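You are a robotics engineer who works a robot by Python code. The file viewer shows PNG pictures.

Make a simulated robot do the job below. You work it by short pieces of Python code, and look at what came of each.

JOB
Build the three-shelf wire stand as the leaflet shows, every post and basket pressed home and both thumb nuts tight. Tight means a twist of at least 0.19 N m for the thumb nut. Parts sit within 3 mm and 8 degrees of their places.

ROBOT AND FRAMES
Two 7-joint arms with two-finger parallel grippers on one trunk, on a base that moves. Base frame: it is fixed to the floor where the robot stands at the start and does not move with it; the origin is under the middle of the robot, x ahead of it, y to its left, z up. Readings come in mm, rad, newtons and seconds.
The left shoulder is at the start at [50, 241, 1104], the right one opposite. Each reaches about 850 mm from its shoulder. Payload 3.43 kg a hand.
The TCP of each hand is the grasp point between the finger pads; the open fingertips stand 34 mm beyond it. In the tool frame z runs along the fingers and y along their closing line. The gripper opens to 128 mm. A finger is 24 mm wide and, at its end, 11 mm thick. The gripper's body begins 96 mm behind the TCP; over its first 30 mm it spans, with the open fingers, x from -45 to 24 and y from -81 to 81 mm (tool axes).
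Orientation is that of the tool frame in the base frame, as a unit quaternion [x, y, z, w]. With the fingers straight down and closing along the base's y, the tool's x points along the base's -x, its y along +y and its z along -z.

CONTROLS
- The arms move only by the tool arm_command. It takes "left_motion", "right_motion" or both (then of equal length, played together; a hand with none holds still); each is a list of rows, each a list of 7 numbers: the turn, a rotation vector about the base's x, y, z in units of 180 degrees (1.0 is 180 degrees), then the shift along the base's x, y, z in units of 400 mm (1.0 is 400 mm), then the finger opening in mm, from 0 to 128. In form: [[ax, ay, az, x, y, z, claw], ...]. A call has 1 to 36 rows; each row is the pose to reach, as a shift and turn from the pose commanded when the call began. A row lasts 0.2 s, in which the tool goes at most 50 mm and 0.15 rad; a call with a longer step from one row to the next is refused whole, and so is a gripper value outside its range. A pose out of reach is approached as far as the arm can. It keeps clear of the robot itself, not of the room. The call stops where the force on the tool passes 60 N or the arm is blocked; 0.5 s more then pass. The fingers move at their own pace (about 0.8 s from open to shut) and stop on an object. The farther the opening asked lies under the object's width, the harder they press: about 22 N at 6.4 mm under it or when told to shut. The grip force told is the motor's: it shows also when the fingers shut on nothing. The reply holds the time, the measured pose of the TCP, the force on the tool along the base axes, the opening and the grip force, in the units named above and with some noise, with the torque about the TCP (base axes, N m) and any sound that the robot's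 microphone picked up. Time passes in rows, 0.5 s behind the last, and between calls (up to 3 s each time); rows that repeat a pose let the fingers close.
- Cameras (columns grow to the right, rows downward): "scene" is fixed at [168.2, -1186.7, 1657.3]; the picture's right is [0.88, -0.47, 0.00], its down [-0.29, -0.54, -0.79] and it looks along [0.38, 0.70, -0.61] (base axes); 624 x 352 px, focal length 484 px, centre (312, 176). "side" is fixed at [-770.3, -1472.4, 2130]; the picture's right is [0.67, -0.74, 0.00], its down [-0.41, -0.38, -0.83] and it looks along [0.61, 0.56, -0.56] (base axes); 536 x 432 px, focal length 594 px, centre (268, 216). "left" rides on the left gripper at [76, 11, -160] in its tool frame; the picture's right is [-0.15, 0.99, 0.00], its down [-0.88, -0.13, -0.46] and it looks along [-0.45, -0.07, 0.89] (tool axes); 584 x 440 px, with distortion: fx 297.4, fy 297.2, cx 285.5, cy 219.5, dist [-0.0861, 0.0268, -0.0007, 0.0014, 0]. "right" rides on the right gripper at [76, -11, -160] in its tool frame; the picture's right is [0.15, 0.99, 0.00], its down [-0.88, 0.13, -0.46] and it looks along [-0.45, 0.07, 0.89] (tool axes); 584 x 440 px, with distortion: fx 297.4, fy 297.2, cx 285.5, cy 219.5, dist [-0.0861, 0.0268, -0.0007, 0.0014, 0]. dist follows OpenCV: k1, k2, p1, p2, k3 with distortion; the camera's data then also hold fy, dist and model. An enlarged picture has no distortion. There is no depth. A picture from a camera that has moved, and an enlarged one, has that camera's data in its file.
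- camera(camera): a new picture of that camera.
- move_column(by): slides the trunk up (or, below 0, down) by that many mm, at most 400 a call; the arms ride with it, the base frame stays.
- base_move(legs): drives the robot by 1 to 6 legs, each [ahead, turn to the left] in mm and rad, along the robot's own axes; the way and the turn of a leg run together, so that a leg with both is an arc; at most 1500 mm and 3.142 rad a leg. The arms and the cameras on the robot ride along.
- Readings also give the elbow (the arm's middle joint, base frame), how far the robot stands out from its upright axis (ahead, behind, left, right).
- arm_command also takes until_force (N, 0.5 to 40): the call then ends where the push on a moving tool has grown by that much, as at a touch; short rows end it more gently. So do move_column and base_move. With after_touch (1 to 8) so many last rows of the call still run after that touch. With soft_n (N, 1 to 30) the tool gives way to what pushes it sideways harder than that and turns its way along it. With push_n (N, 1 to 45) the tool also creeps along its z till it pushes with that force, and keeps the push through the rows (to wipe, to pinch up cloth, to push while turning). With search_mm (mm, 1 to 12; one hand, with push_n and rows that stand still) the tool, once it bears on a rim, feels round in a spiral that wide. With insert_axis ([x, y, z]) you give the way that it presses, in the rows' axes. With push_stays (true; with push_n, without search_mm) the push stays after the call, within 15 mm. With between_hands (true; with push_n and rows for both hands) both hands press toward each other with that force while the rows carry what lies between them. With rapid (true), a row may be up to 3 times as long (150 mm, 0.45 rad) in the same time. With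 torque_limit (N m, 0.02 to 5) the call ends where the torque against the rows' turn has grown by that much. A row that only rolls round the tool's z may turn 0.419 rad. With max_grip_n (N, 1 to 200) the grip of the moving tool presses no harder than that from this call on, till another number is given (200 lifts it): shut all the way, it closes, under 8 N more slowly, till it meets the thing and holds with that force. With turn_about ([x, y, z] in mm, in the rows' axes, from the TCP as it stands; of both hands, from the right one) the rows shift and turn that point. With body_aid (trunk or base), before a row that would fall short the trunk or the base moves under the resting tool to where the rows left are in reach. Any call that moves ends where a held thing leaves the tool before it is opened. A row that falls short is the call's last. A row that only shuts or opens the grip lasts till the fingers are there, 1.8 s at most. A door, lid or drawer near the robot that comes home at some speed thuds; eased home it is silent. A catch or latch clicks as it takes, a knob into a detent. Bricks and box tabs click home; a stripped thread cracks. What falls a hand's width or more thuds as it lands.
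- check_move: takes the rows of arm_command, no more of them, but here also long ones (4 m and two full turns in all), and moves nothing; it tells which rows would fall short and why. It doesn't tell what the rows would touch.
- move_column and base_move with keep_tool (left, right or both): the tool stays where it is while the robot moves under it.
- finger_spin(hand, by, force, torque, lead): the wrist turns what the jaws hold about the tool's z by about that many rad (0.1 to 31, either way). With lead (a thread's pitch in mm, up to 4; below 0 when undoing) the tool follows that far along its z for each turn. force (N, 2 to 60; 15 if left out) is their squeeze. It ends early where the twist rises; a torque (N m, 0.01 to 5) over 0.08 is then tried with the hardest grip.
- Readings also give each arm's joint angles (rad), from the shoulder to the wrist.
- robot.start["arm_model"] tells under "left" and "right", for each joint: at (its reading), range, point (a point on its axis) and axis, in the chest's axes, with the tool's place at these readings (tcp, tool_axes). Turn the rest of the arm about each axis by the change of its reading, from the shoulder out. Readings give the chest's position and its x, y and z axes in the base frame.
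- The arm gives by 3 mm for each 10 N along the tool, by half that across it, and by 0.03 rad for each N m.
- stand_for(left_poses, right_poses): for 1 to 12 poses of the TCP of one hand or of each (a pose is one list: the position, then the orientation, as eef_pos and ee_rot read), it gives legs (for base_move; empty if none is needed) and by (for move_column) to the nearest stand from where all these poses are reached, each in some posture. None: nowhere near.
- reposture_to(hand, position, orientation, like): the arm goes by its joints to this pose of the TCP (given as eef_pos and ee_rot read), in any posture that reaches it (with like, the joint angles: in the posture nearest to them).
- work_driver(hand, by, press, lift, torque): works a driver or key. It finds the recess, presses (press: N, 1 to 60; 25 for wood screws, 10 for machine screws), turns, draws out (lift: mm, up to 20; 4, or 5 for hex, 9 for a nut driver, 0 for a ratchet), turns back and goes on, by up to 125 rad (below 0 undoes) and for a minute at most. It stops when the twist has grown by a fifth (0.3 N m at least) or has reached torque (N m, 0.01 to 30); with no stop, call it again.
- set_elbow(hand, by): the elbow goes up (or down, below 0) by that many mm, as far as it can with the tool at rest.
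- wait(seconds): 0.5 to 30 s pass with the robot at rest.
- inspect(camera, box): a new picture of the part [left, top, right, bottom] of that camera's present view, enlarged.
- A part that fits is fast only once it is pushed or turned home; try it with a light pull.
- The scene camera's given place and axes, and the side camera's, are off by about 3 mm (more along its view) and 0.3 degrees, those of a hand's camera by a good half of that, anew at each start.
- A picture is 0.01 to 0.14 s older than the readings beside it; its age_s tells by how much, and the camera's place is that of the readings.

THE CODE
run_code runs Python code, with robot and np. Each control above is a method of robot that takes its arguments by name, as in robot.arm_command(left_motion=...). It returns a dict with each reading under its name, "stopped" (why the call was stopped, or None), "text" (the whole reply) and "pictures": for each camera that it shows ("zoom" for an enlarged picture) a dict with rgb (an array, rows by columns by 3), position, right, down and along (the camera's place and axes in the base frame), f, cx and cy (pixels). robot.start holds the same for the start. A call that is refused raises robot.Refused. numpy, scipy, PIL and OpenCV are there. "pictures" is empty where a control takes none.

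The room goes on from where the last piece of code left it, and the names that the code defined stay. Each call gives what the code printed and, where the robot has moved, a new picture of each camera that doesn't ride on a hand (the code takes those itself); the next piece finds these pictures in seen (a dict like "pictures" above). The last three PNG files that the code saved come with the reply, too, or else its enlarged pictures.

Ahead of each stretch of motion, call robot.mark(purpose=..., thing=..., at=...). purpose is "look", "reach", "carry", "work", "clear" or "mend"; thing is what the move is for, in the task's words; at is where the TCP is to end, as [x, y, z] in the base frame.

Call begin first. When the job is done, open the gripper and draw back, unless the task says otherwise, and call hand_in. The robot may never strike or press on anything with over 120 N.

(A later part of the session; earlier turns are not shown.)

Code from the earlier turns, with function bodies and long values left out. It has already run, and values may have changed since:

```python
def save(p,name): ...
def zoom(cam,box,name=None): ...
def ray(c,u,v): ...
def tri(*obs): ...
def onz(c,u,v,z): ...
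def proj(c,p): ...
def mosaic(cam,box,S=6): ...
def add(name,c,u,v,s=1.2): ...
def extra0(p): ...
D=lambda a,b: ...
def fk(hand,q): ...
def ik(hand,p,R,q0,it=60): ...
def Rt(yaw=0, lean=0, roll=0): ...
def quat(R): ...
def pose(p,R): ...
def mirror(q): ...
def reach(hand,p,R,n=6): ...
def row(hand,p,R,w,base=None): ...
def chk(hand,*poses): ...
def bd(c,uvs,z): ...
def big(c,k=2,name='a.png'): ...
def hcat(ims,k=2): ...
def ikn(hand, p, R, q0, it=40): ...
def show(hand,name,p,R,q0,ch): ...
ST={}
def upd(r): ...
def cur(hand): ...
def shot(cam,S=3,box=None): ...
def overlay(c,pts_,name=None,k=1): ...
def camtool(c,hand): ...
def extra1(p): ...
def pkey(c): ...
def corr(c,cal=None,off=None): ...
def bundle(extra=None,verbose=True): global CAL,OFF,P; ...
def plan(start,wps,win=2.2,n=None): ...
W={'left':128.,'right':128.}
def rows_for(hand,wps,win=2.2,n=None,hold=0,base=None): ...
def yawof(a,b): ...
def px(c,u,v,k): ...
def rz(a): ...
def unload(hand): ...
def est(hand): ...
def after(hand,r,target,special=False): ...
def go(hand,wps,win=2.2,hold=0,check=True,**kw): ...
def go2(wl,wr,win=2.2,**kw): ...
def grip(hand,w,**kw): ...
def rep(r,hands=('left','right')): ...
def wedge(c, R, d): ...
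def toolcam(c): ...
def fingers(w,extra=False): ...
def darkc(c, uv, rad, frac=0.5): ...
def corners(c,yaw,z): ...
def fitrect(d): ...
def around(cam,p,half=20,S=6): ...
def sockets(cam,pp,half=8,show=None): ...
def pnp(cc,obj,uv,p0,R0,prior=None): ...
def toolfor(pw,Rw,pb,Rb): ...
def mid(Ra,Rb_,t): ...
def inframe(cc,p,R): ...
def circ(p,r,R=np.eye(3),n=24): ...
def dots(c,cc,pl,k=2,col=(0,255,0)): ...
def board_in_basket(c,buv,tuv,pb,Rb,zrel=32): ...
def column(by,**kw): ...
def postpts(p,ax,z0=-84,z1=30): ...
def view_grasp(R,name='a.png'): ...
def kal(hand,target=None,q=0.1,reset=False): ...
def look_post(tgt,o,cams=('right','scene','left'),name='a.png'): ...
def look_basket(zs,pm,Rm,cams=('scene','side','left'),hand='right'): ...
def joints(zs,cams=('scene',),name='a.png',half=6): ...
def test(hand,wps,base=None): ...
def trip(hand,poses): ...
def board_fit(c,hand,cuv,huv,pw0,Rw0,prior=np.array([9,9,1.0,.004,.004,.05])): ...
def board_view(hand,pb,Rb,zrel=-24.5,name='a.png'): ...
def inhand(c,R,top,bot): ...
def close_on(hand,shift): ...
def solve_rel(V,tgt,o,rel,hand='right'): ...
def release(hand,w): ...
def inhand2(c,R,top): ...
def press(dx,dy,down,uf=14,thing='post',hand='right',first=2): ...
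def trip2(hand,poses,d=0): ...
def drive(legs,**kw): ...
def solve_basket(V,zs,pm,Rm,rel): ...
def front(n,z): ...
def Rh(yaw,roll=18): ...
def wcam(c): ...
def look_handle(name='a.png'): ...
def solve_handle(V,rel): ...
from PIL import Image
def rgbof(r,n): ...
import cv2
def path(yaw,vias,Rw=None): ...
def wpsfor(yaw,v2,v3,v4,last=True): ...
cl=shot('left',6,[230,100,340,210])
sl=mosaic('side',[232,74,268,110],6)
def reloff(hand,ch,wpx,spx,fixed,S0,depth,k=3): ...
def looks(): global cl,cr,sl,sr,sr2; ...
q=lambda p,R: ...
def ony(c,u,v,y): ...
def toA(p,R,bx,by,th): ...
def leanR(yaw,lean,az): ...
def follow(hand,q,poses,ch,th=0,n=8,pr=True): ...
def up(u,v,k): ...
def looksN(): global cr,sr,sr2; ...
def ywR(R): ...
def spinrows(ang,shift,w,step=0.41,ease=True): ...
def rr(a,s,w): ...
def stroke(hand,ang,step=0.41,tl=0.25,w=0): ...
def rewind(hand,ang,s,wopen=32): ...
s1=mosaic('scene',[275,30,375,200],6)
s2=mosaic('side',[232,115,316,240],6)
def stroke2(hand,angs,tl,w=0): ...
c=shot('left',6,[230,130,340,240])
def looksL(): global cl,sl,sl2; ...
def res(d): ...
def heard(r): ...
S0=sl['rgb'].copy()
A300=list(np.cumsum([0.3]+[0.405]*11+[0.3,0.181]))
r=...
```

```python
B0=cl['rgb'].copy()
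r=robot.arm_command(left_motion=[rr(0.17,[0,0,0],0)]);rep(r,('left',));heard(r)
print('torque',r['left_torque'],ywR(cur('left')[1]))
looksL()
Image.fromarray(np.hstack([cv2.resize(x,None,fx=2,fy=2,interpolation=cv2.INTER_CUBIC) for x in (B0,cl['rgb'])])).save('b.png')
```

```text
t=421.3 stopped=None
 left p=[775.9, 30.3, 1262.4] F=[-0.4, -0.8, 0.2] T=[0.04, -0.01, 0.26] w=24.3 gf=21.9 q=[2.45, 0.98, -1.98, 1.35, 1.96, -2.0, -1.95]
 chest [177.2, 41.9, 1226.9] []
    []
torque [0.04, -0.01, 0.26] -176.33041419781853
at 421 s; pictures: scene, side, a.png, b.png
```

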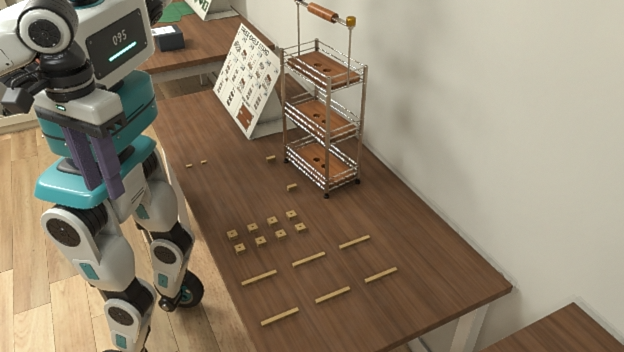

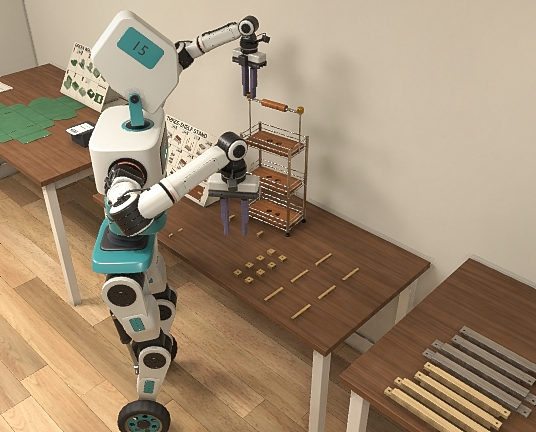

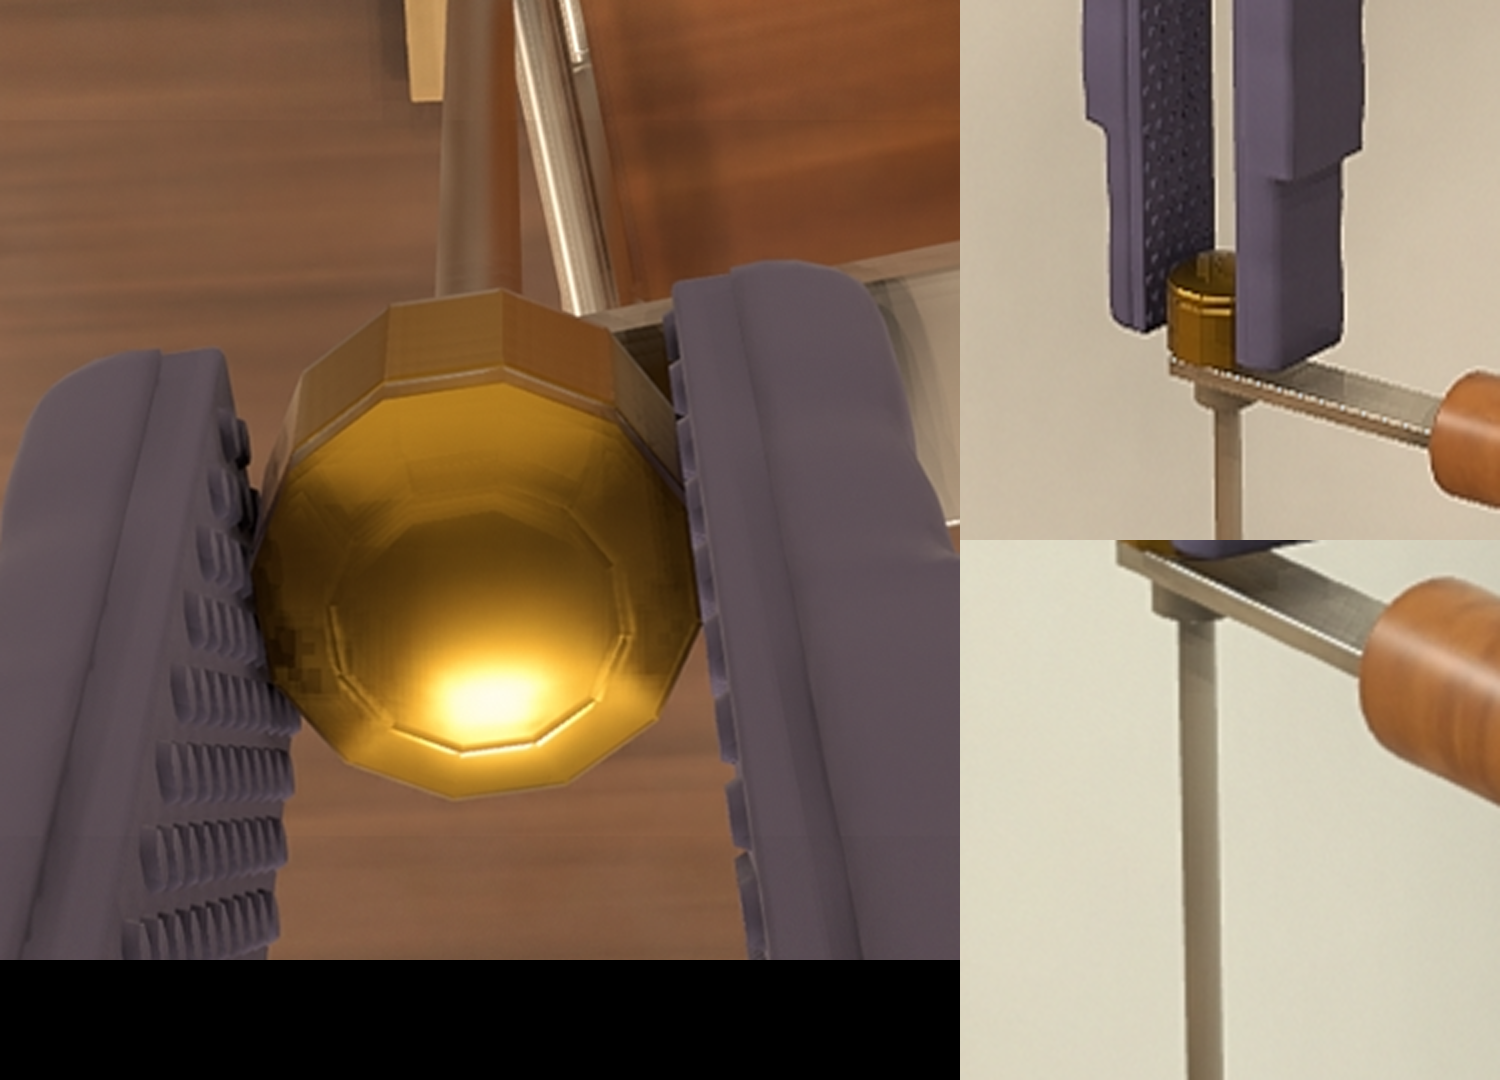

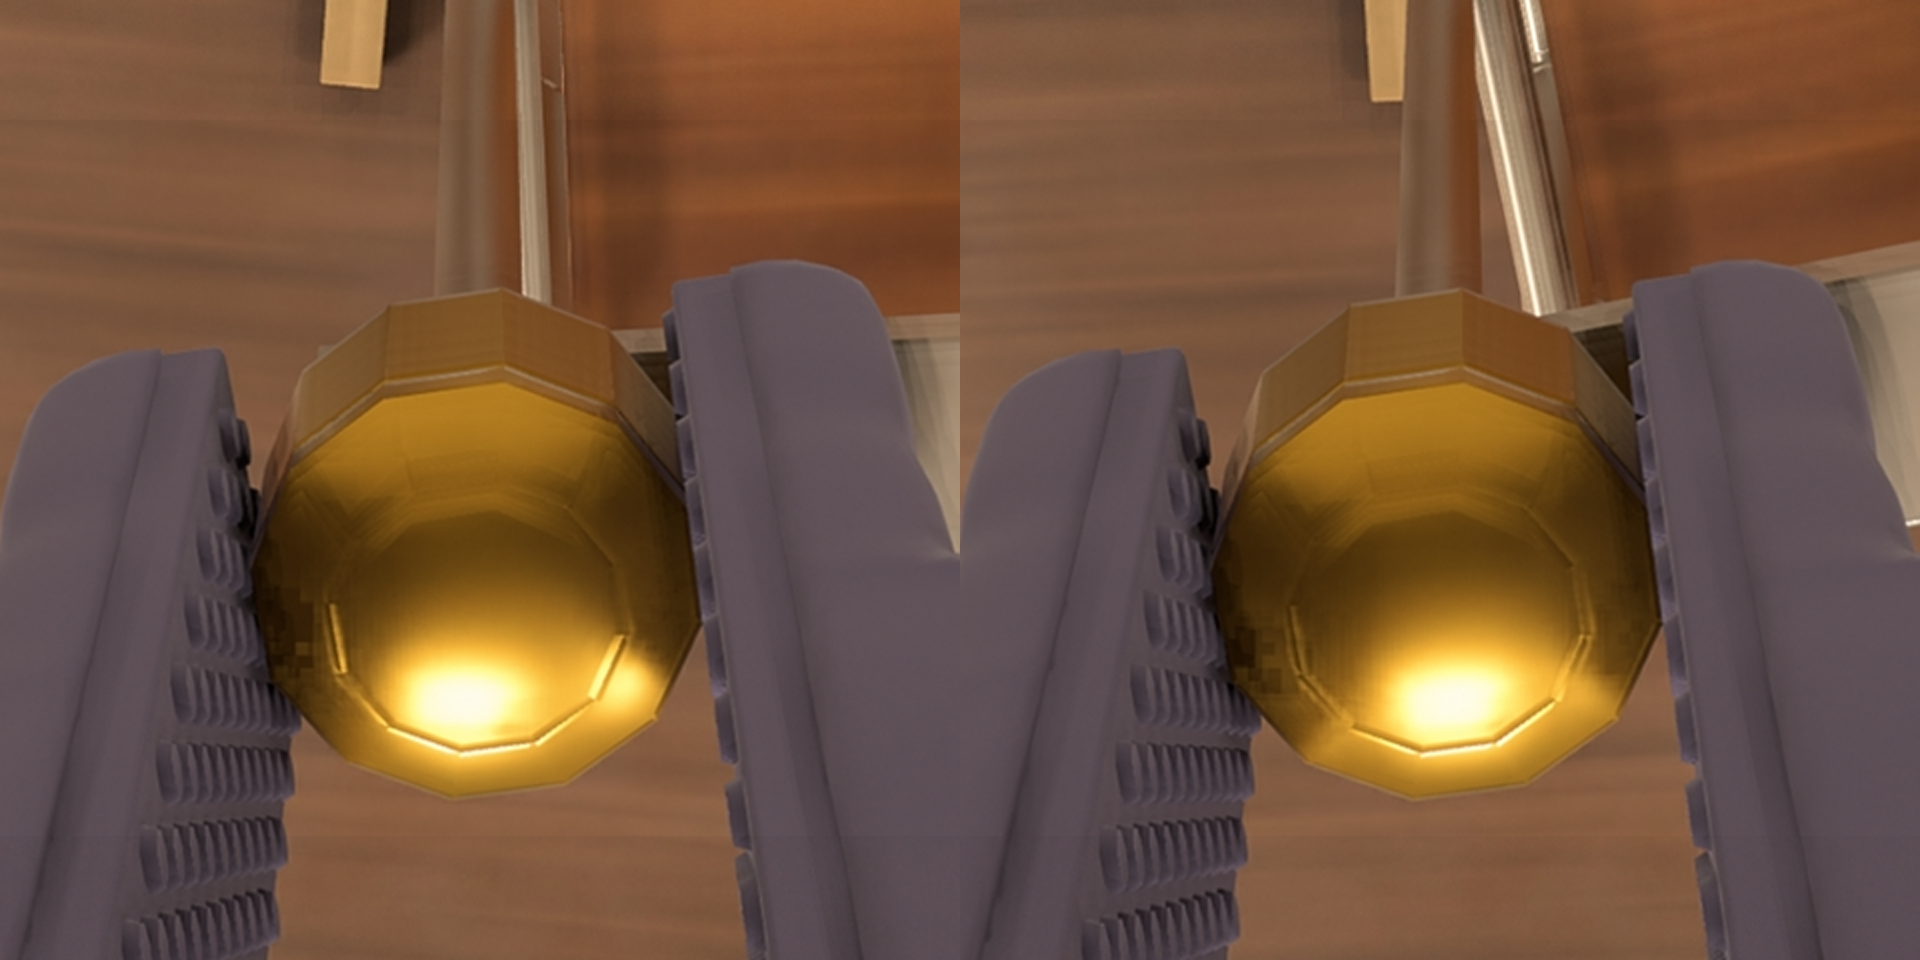

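```python
B0=cl['rgb'].copy()
for i in range(2):
    r=robot.wait(seconds=0.5);print(r['time'],r['left_torque'],r['left_wrist_force'],r['left_gripper_width'])
rep(r,('left',));print(ywR(cur('left')[1]))
looksL()
Image.fromarray(np.hstack([cv2.resize(x,None,fx=2,fy=2,interpolation=cv2.INTER_CUBIC) for x in (B0,cl['rgb'])])).save('a.png')
```

```text
421.8 [0.02, 0.0, 0.09] [-0.4, -0.2, 1.3] 24.3
422.3 [0.0, -0.01, 0.06] [0.0, -0.2, -0.2] 24.3
t=422.3 stopped=None
 left p=[775.8, 30.3, 1262.4] F=[0.0, -0.2, -0.2] T=[0.0, -0.01, 0.06] w=24.3 gf=22.8 q=[2.45, 0.98, -1.98, 1.35, 1.96, -2.0, -1.95]
 chest [177.2, 41.9, 1226.9] ['left_mean force: [-0.08, -0.07, 0.27]', 'right_mean force: [-0.1, 0.2, 0.04]']
-176.56304513607952
at 422 s; pictures: scene, side, a.png
```

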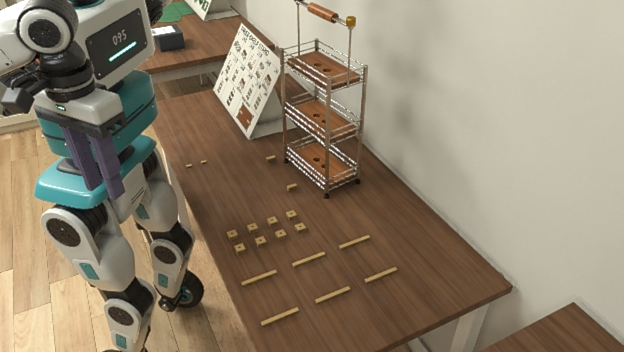

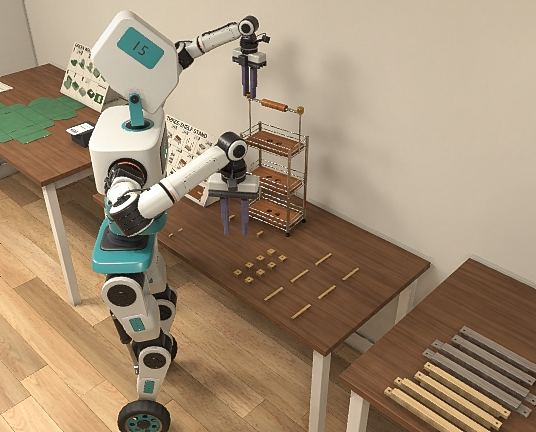

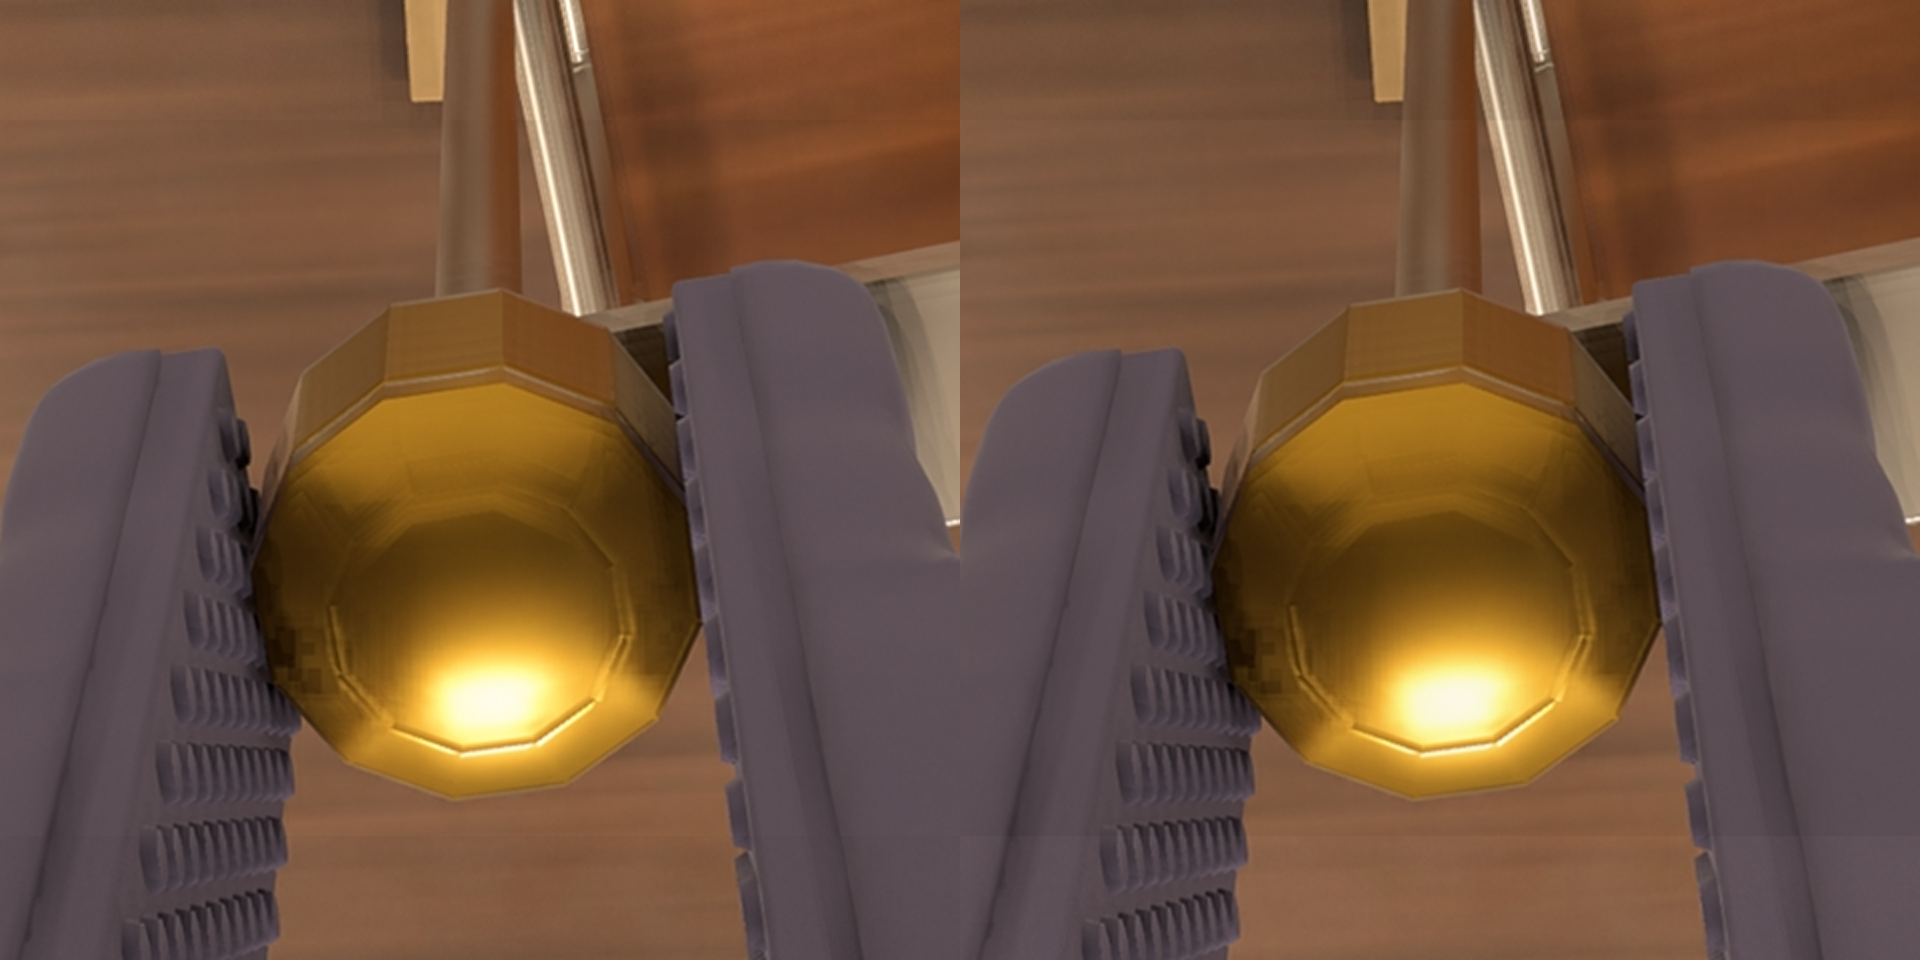

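```python
B0=cl['rgb'].copy()
r=robot.arm_command(left_motion=[rr(0.125,[0,0,0],0)]);rep(r,('left',));heard(r)
print('torque',r['left_torque'],ywR(cur('left')[1]))
looksL()
Image.fromarray(np.hstack([cv2.resize(x,None,fx=2,fy=2,interpolation=cv2.INTER_CUBIC) for x in (B0,cl['rgb'])])).save('b.png')
```

```text
t=422.8 stopped=None
 left p=[776.0, 30.2, 1262.4] F=[0.4, 0.5, 0.2] T=[-0.06, -0.03, 0.19] w=24.3 gf=22.2 q=[2.49, 0.96, -2.05, 1.34, 1.99, -1.98, -2.08]
 chest [177.4, 42.5, 1226.3] []
    []
torque [-0.06, -0.03, 0.19] 176.67799456330565
at 423 s; pictures: scene, side, a.png, b.png
```

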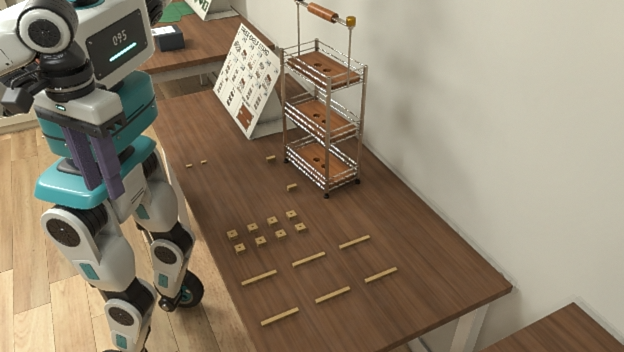

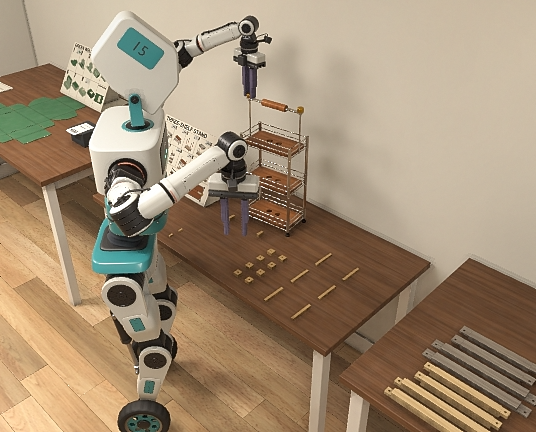

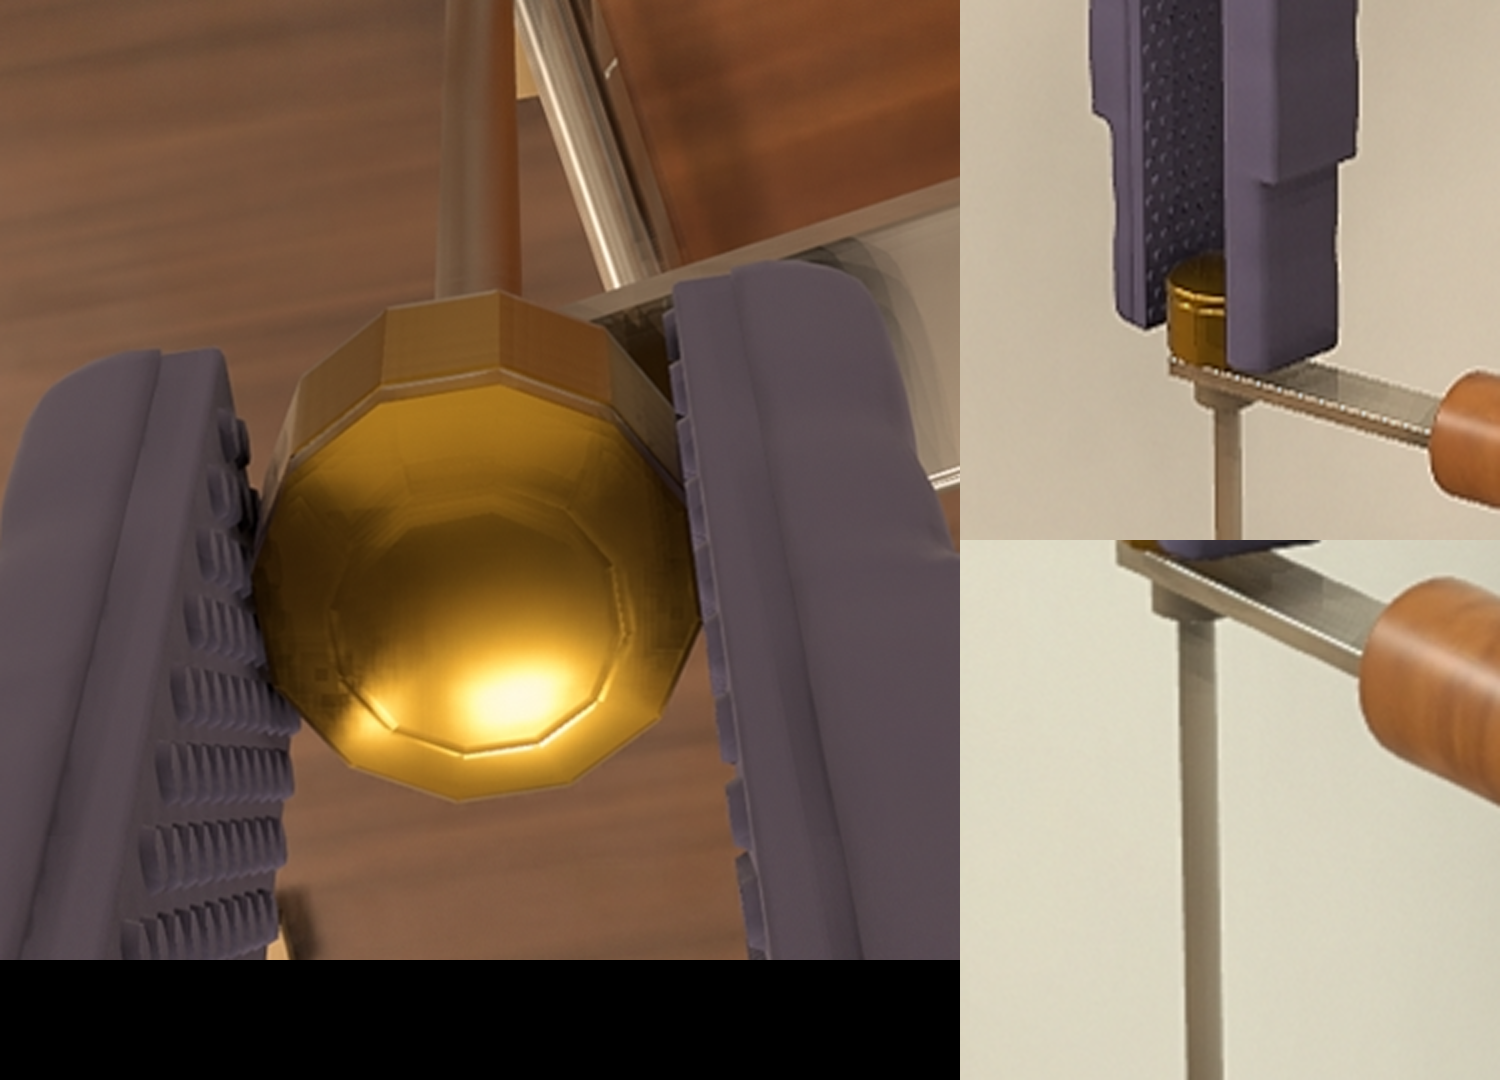

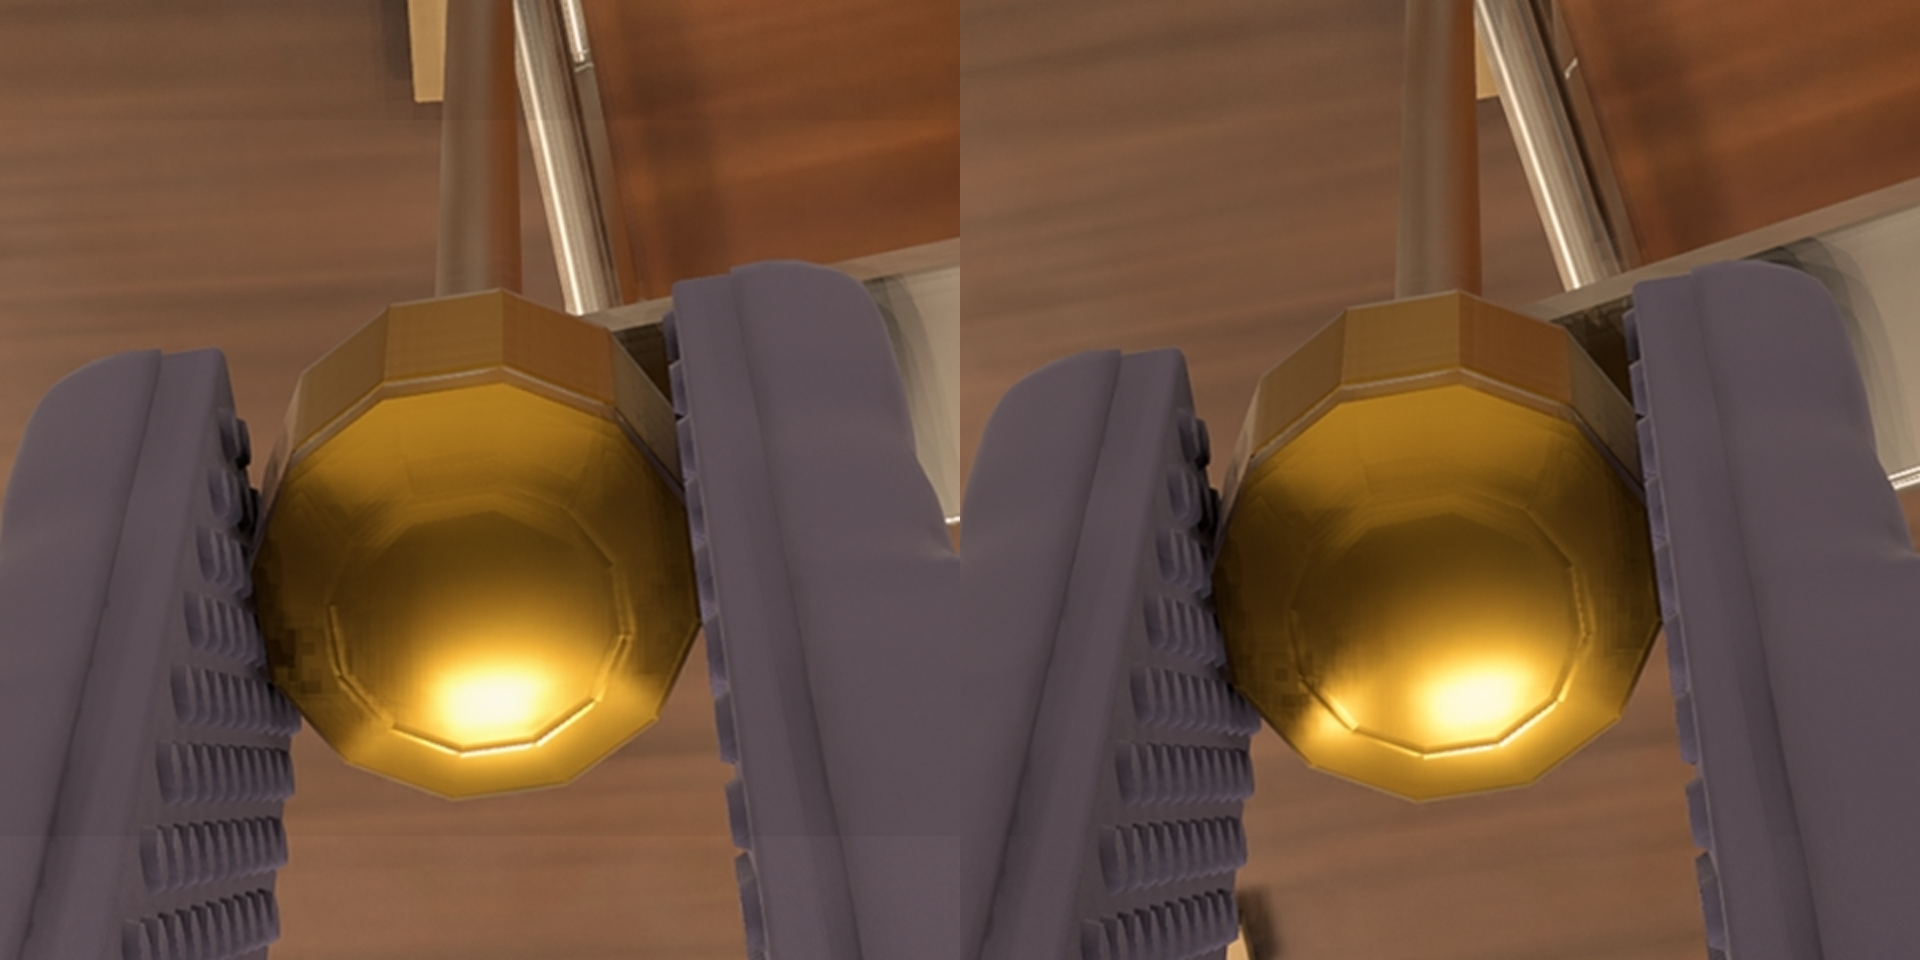

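```python
B0=cl['rgb'].copy()
r=robot.arm_command(left_motion=[rr(0.17,[0,0,0],0)]);rep(r,('left',));heard(r)
print('torque',r['left_torque'],ywR(cur('left')[1]))
looksL()
Image.fromarray(np.hstack([cv2.resize(x,None,fx=2,fy=2,interpolation=cv2.INTER_CUBIC) for x in (B0,cl['rgb'])])).save('b.png')
```

```text
t=423.5 stopped=None
 left p=[775.9, 30.2, 1262.4] F=[1.5, -1.0, 0.7] T=[-0.04, -0.01, 0.12] w=24.5 gf=21.7 q=[2.47, 0.97, -2.02, 1.34, 1.98, -1.99, -2.25]
 chest [177.6, 42.4, 1226.4] []
    []
torque [-0.04, -0.01, 0.12] 166.67401989425298
at 423 s; pictures: scene, side, a.png, b.png
```

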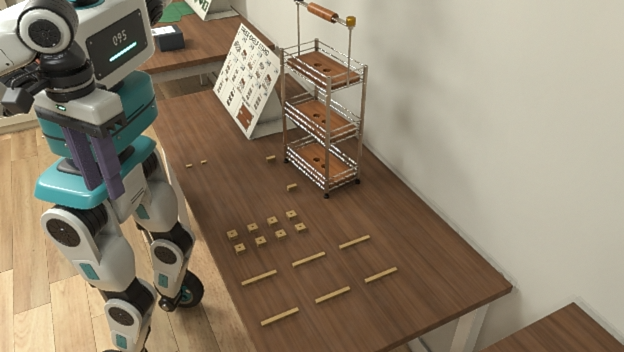

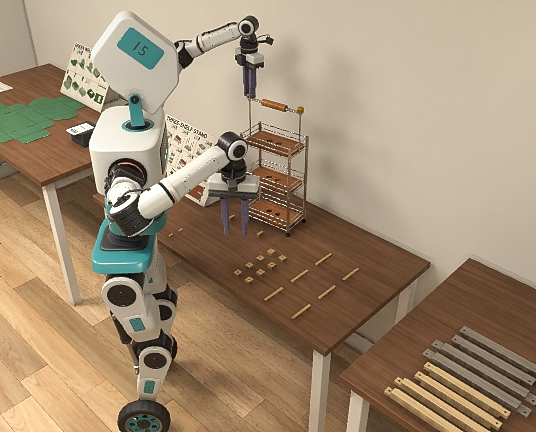

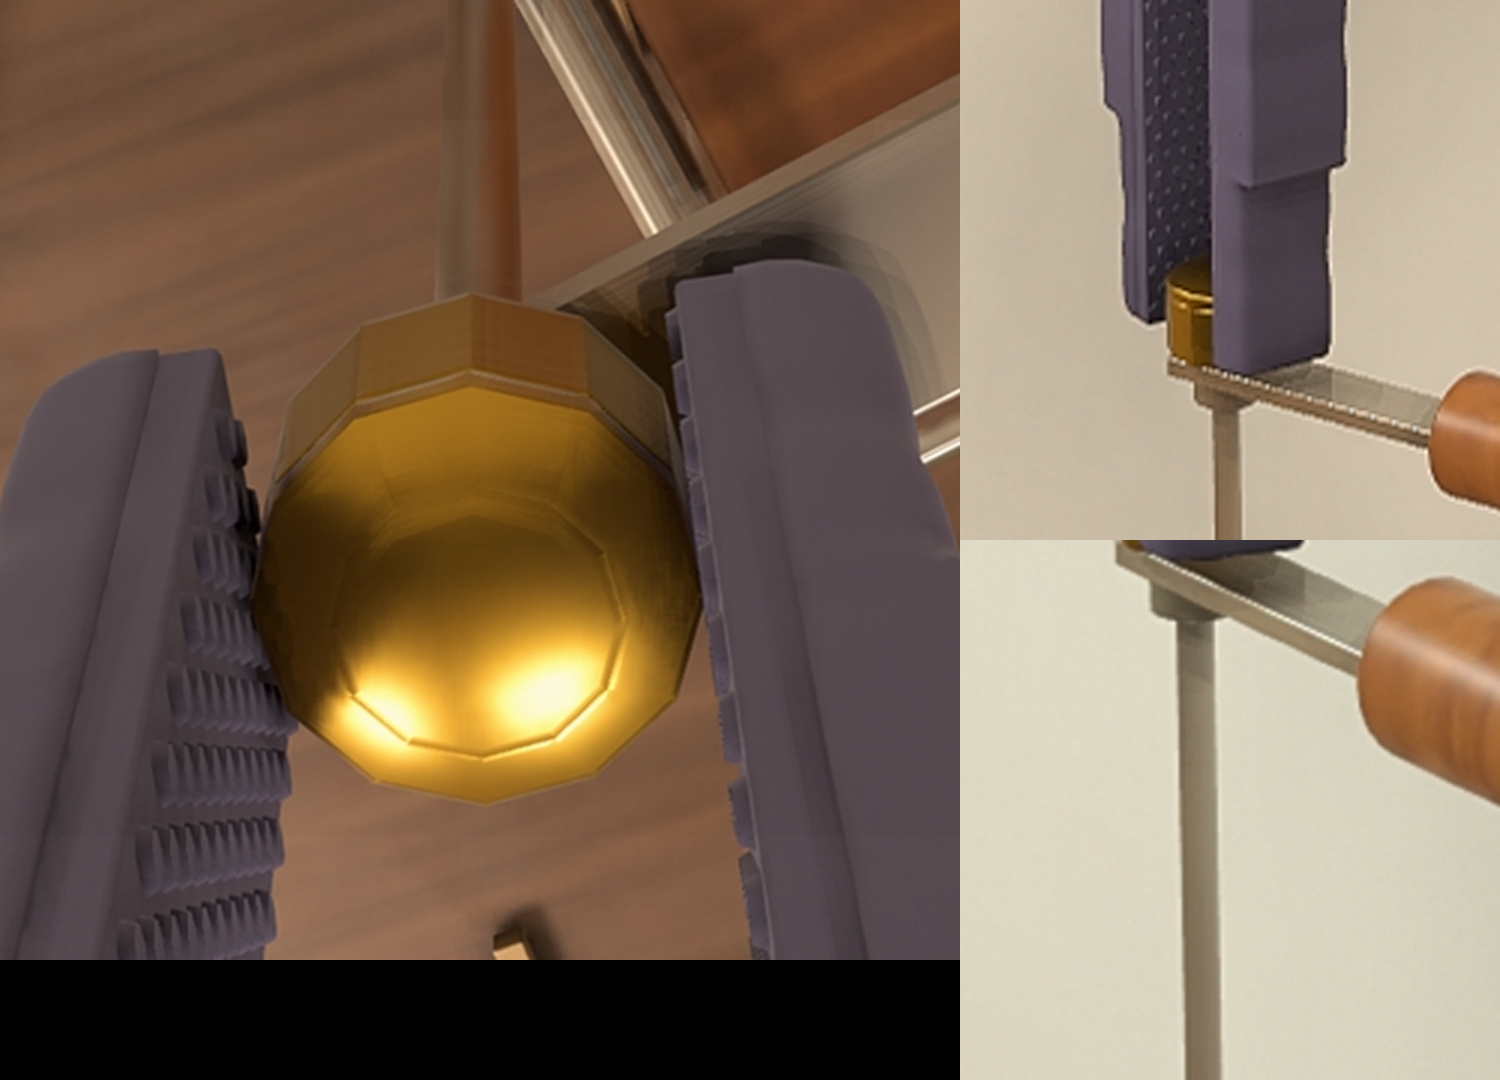

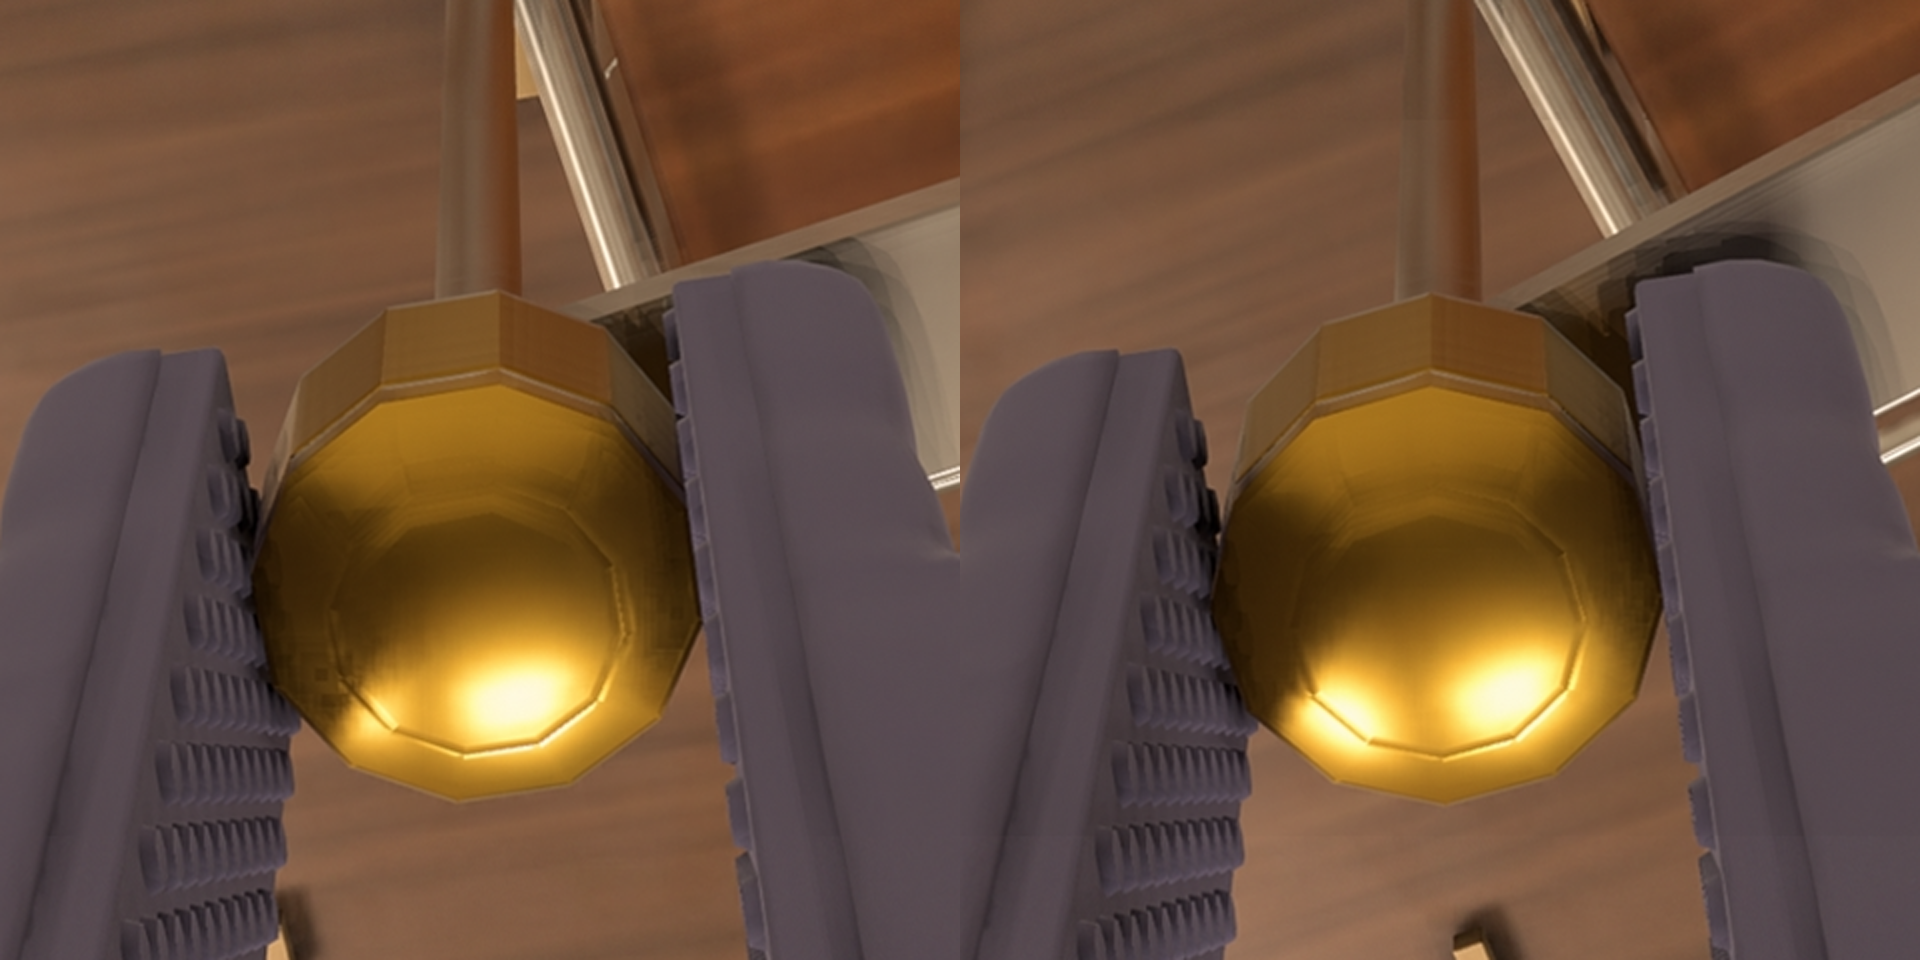

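```python
robot.mark(purpose='mend',thing='posts and baskets',at=[776,30,1260])
rows=[rr(0,[0,0,-3.5],0),rr(0,[0,0,-6.5],0),rr(0,[0,0,-8],0)]
r=robot.arm_command(left_motion=rows);rep(r,('left',));heard(r)
looksL()
```

```text
t=424.4 stopped=None
 left p=[776.2, 30.0, 1261.3] F=[3.2, 1.2, 13.4] T=[0.03, -0.08, 0.02] w=24.5 gf=22.4 q=[2.47, 0.98, -2.01, 1.35, 1.97, -1.99, -2.25]
 chest [176.1, 41.8, 1225.8] []
    []
at 424 s; pictures: scene, side, a.png
```

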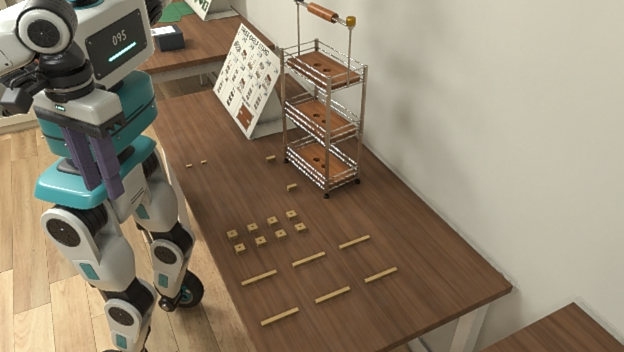

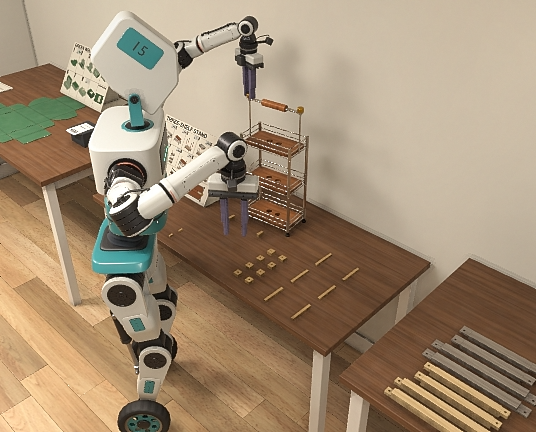

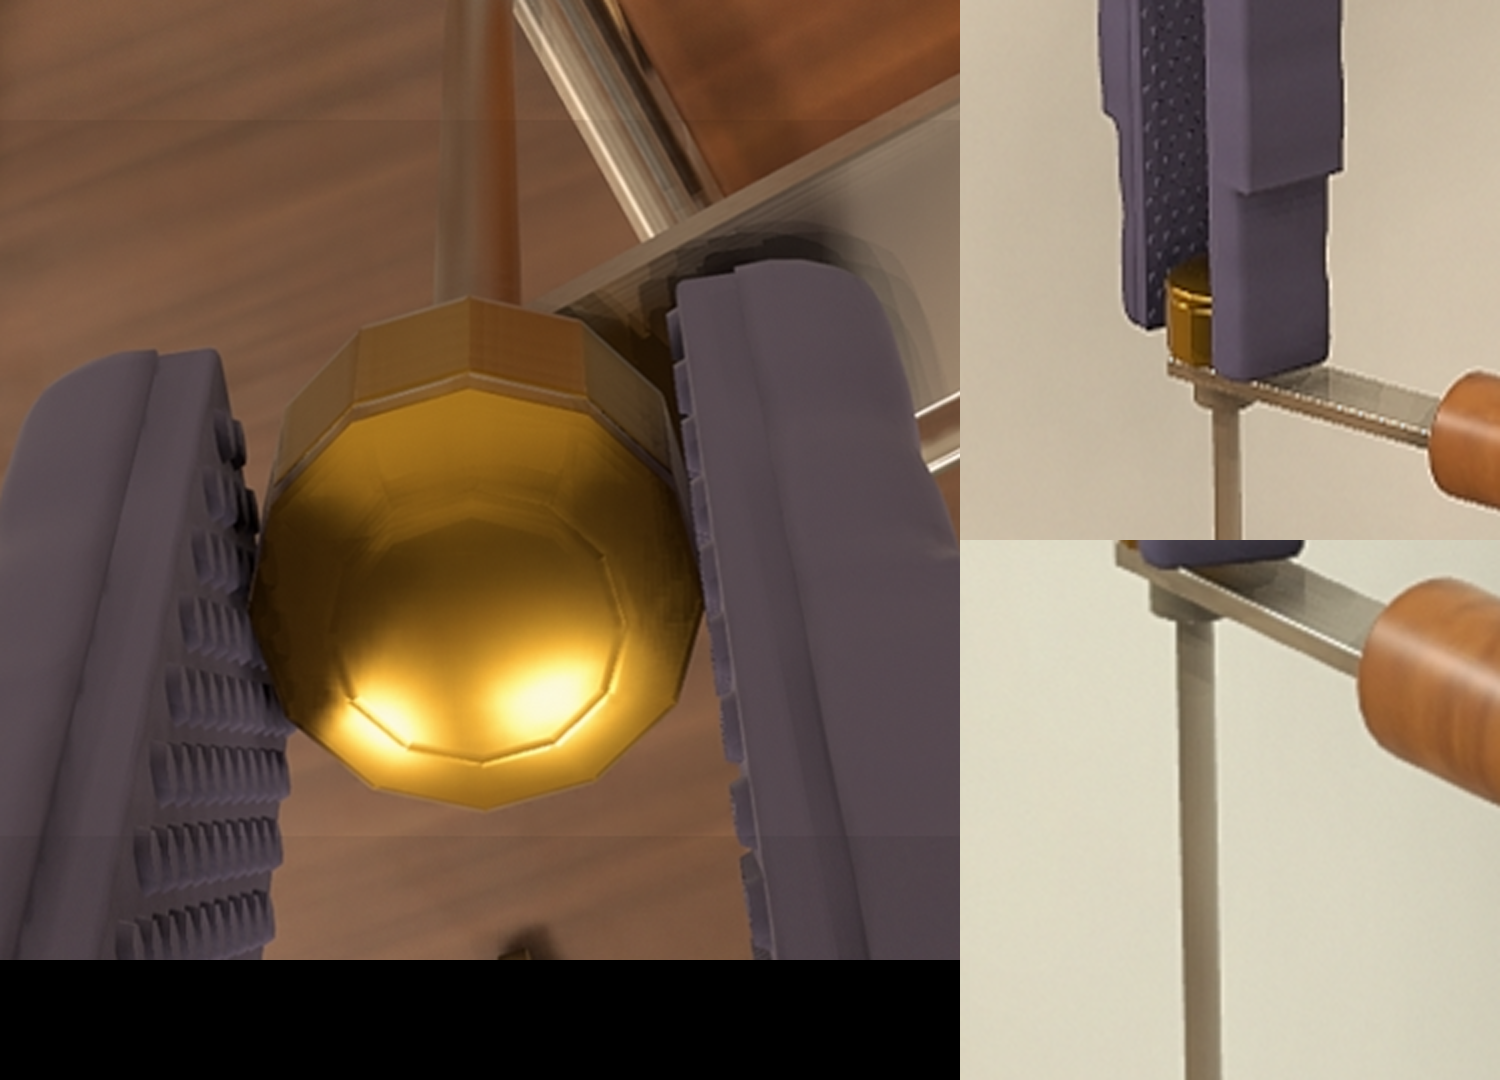

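```python
park=np.array([690,190,1270.])
robot.mark(purpose='clear',thing='thumb nut',at=park.tolist())
r=robot.arm_command(left_motion=[rr(0,[0,0,6.2],0),rr(0,[0,0,6.2],42)]);W['left']=42.;rep(r,('left',));heard(r)
kal('left',reset=True);p,R=est('left')
wl=[(p+[0,0,27],R,42,20),(np.array([750,100,1288.]),R,42,40),(park,R,42,40)]
r=go('left',wl);heard(r)
s1=mosaic('scene',[275,0,375,200],6);s2=mosaic('side',[232,85,316,240],6)
Image.fromarray(cv2.resize(s1['rgb'],None,fx=1.6,fy=1.6,interpolation=cv2.INTER_CUBIC)).save('s1.png')
Image.fromarray(cv2.resize(s2['rgb'],None,fx=2.1,fy=2.1,interpolation=cv2.INTER_CUBIC)).save('s2.png')
c=shot('left',3);big(c,1,'a.png')
```

```text
t=425.3 stopped=None
 left p=[775.7, 29.5, 1262.1] F=[-0.2, 0.0, 0.3] T=[-0.05, 0.0, -0.01] w=42.2 gf=0.1 q=[2.47, 0.98, -2.01, 1.35, 1.97, -1.99, -2.25]
 chest [176.4, 41.7, 1226.9] []
    []
NOT MOVED 9 left hand would fall short: row 6, 7, 8, 9 (row 6: joint 1, 6 at its end (1 is at the shoulder); short by 30.0 mm and 0.0 rad; another posture of the arm reaches the last pose; with body_aid the robot looks for a place from which the rows are in reach)
Traceback (most recent call last):
  File "code179", line 7, in <module>
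    r=go('left',wl);heard(r)
  File "code27", line 28, in go
    if 'every row is in reach' not in t: print('NOT MOVED',len(rows),t);raise RuntimeError('reach')
                                                                        ^^^^^^^^^^^^^^^^^^^^^^^^^^^
RuntimeError: reach
at 425 s; pictures: scene, side
```

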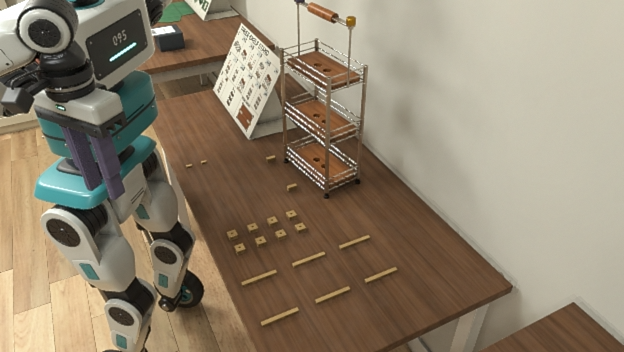

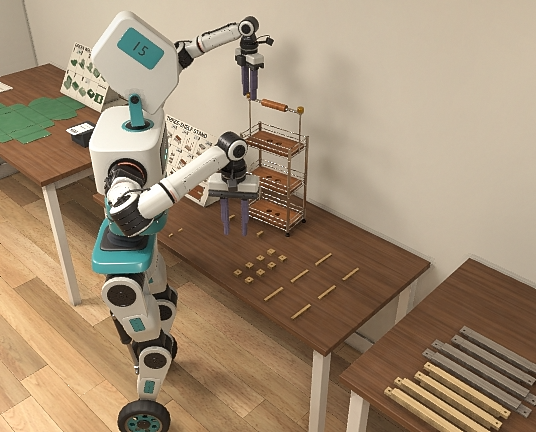

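```python
cands={'a':[(795,90,1290),(810,200,1200)],'b':[(780,90,1290),(760,200,1170)],'c':[(720,10,1290),(630,-20,1220)],'d':[(790,80,1290),(800,170,1230),(770,260,1150)]}
for k,v in cands.items():
    wl=[(p+[0,0,28],R,42,20)]+[(np.array(x,float),R,42,40) for x in v]
    print(k,end=' ');test('left',wl)
```

```text
a 9 left hand would fall short: row 8, 9 (row 8: joint 1, 3, 6 at its end (1 is at the shoulder); short by 18.0 mm and 0.0 rad; another posture of the arm reaches the last pose; with body_aid the robot looks for a place from which the rows are in reach)
b 10 left hand would fall short: row 7, 8, 9, 10 (row 7: joint 1, 6 at its end (1 is at the shoulder); short by 13.0 mm and 0.0 rad; another posture of the arm reaches the last pose; with body_aid the robot looks for a place from which the rows are in reach)
c 9 every row is in reach
d 11 left hand would fall short: row 7, 8, 9, 10, 11 (row 7: joint 1, 3, 6 at its end (1 is at the shoulder); short by 15.0 mm and 0.0 rad; another posture of the arm reaches the last pose; with body_aid the robot looks for a place from which the rows are in reach)
at 425 s; pictures: scene, side
```

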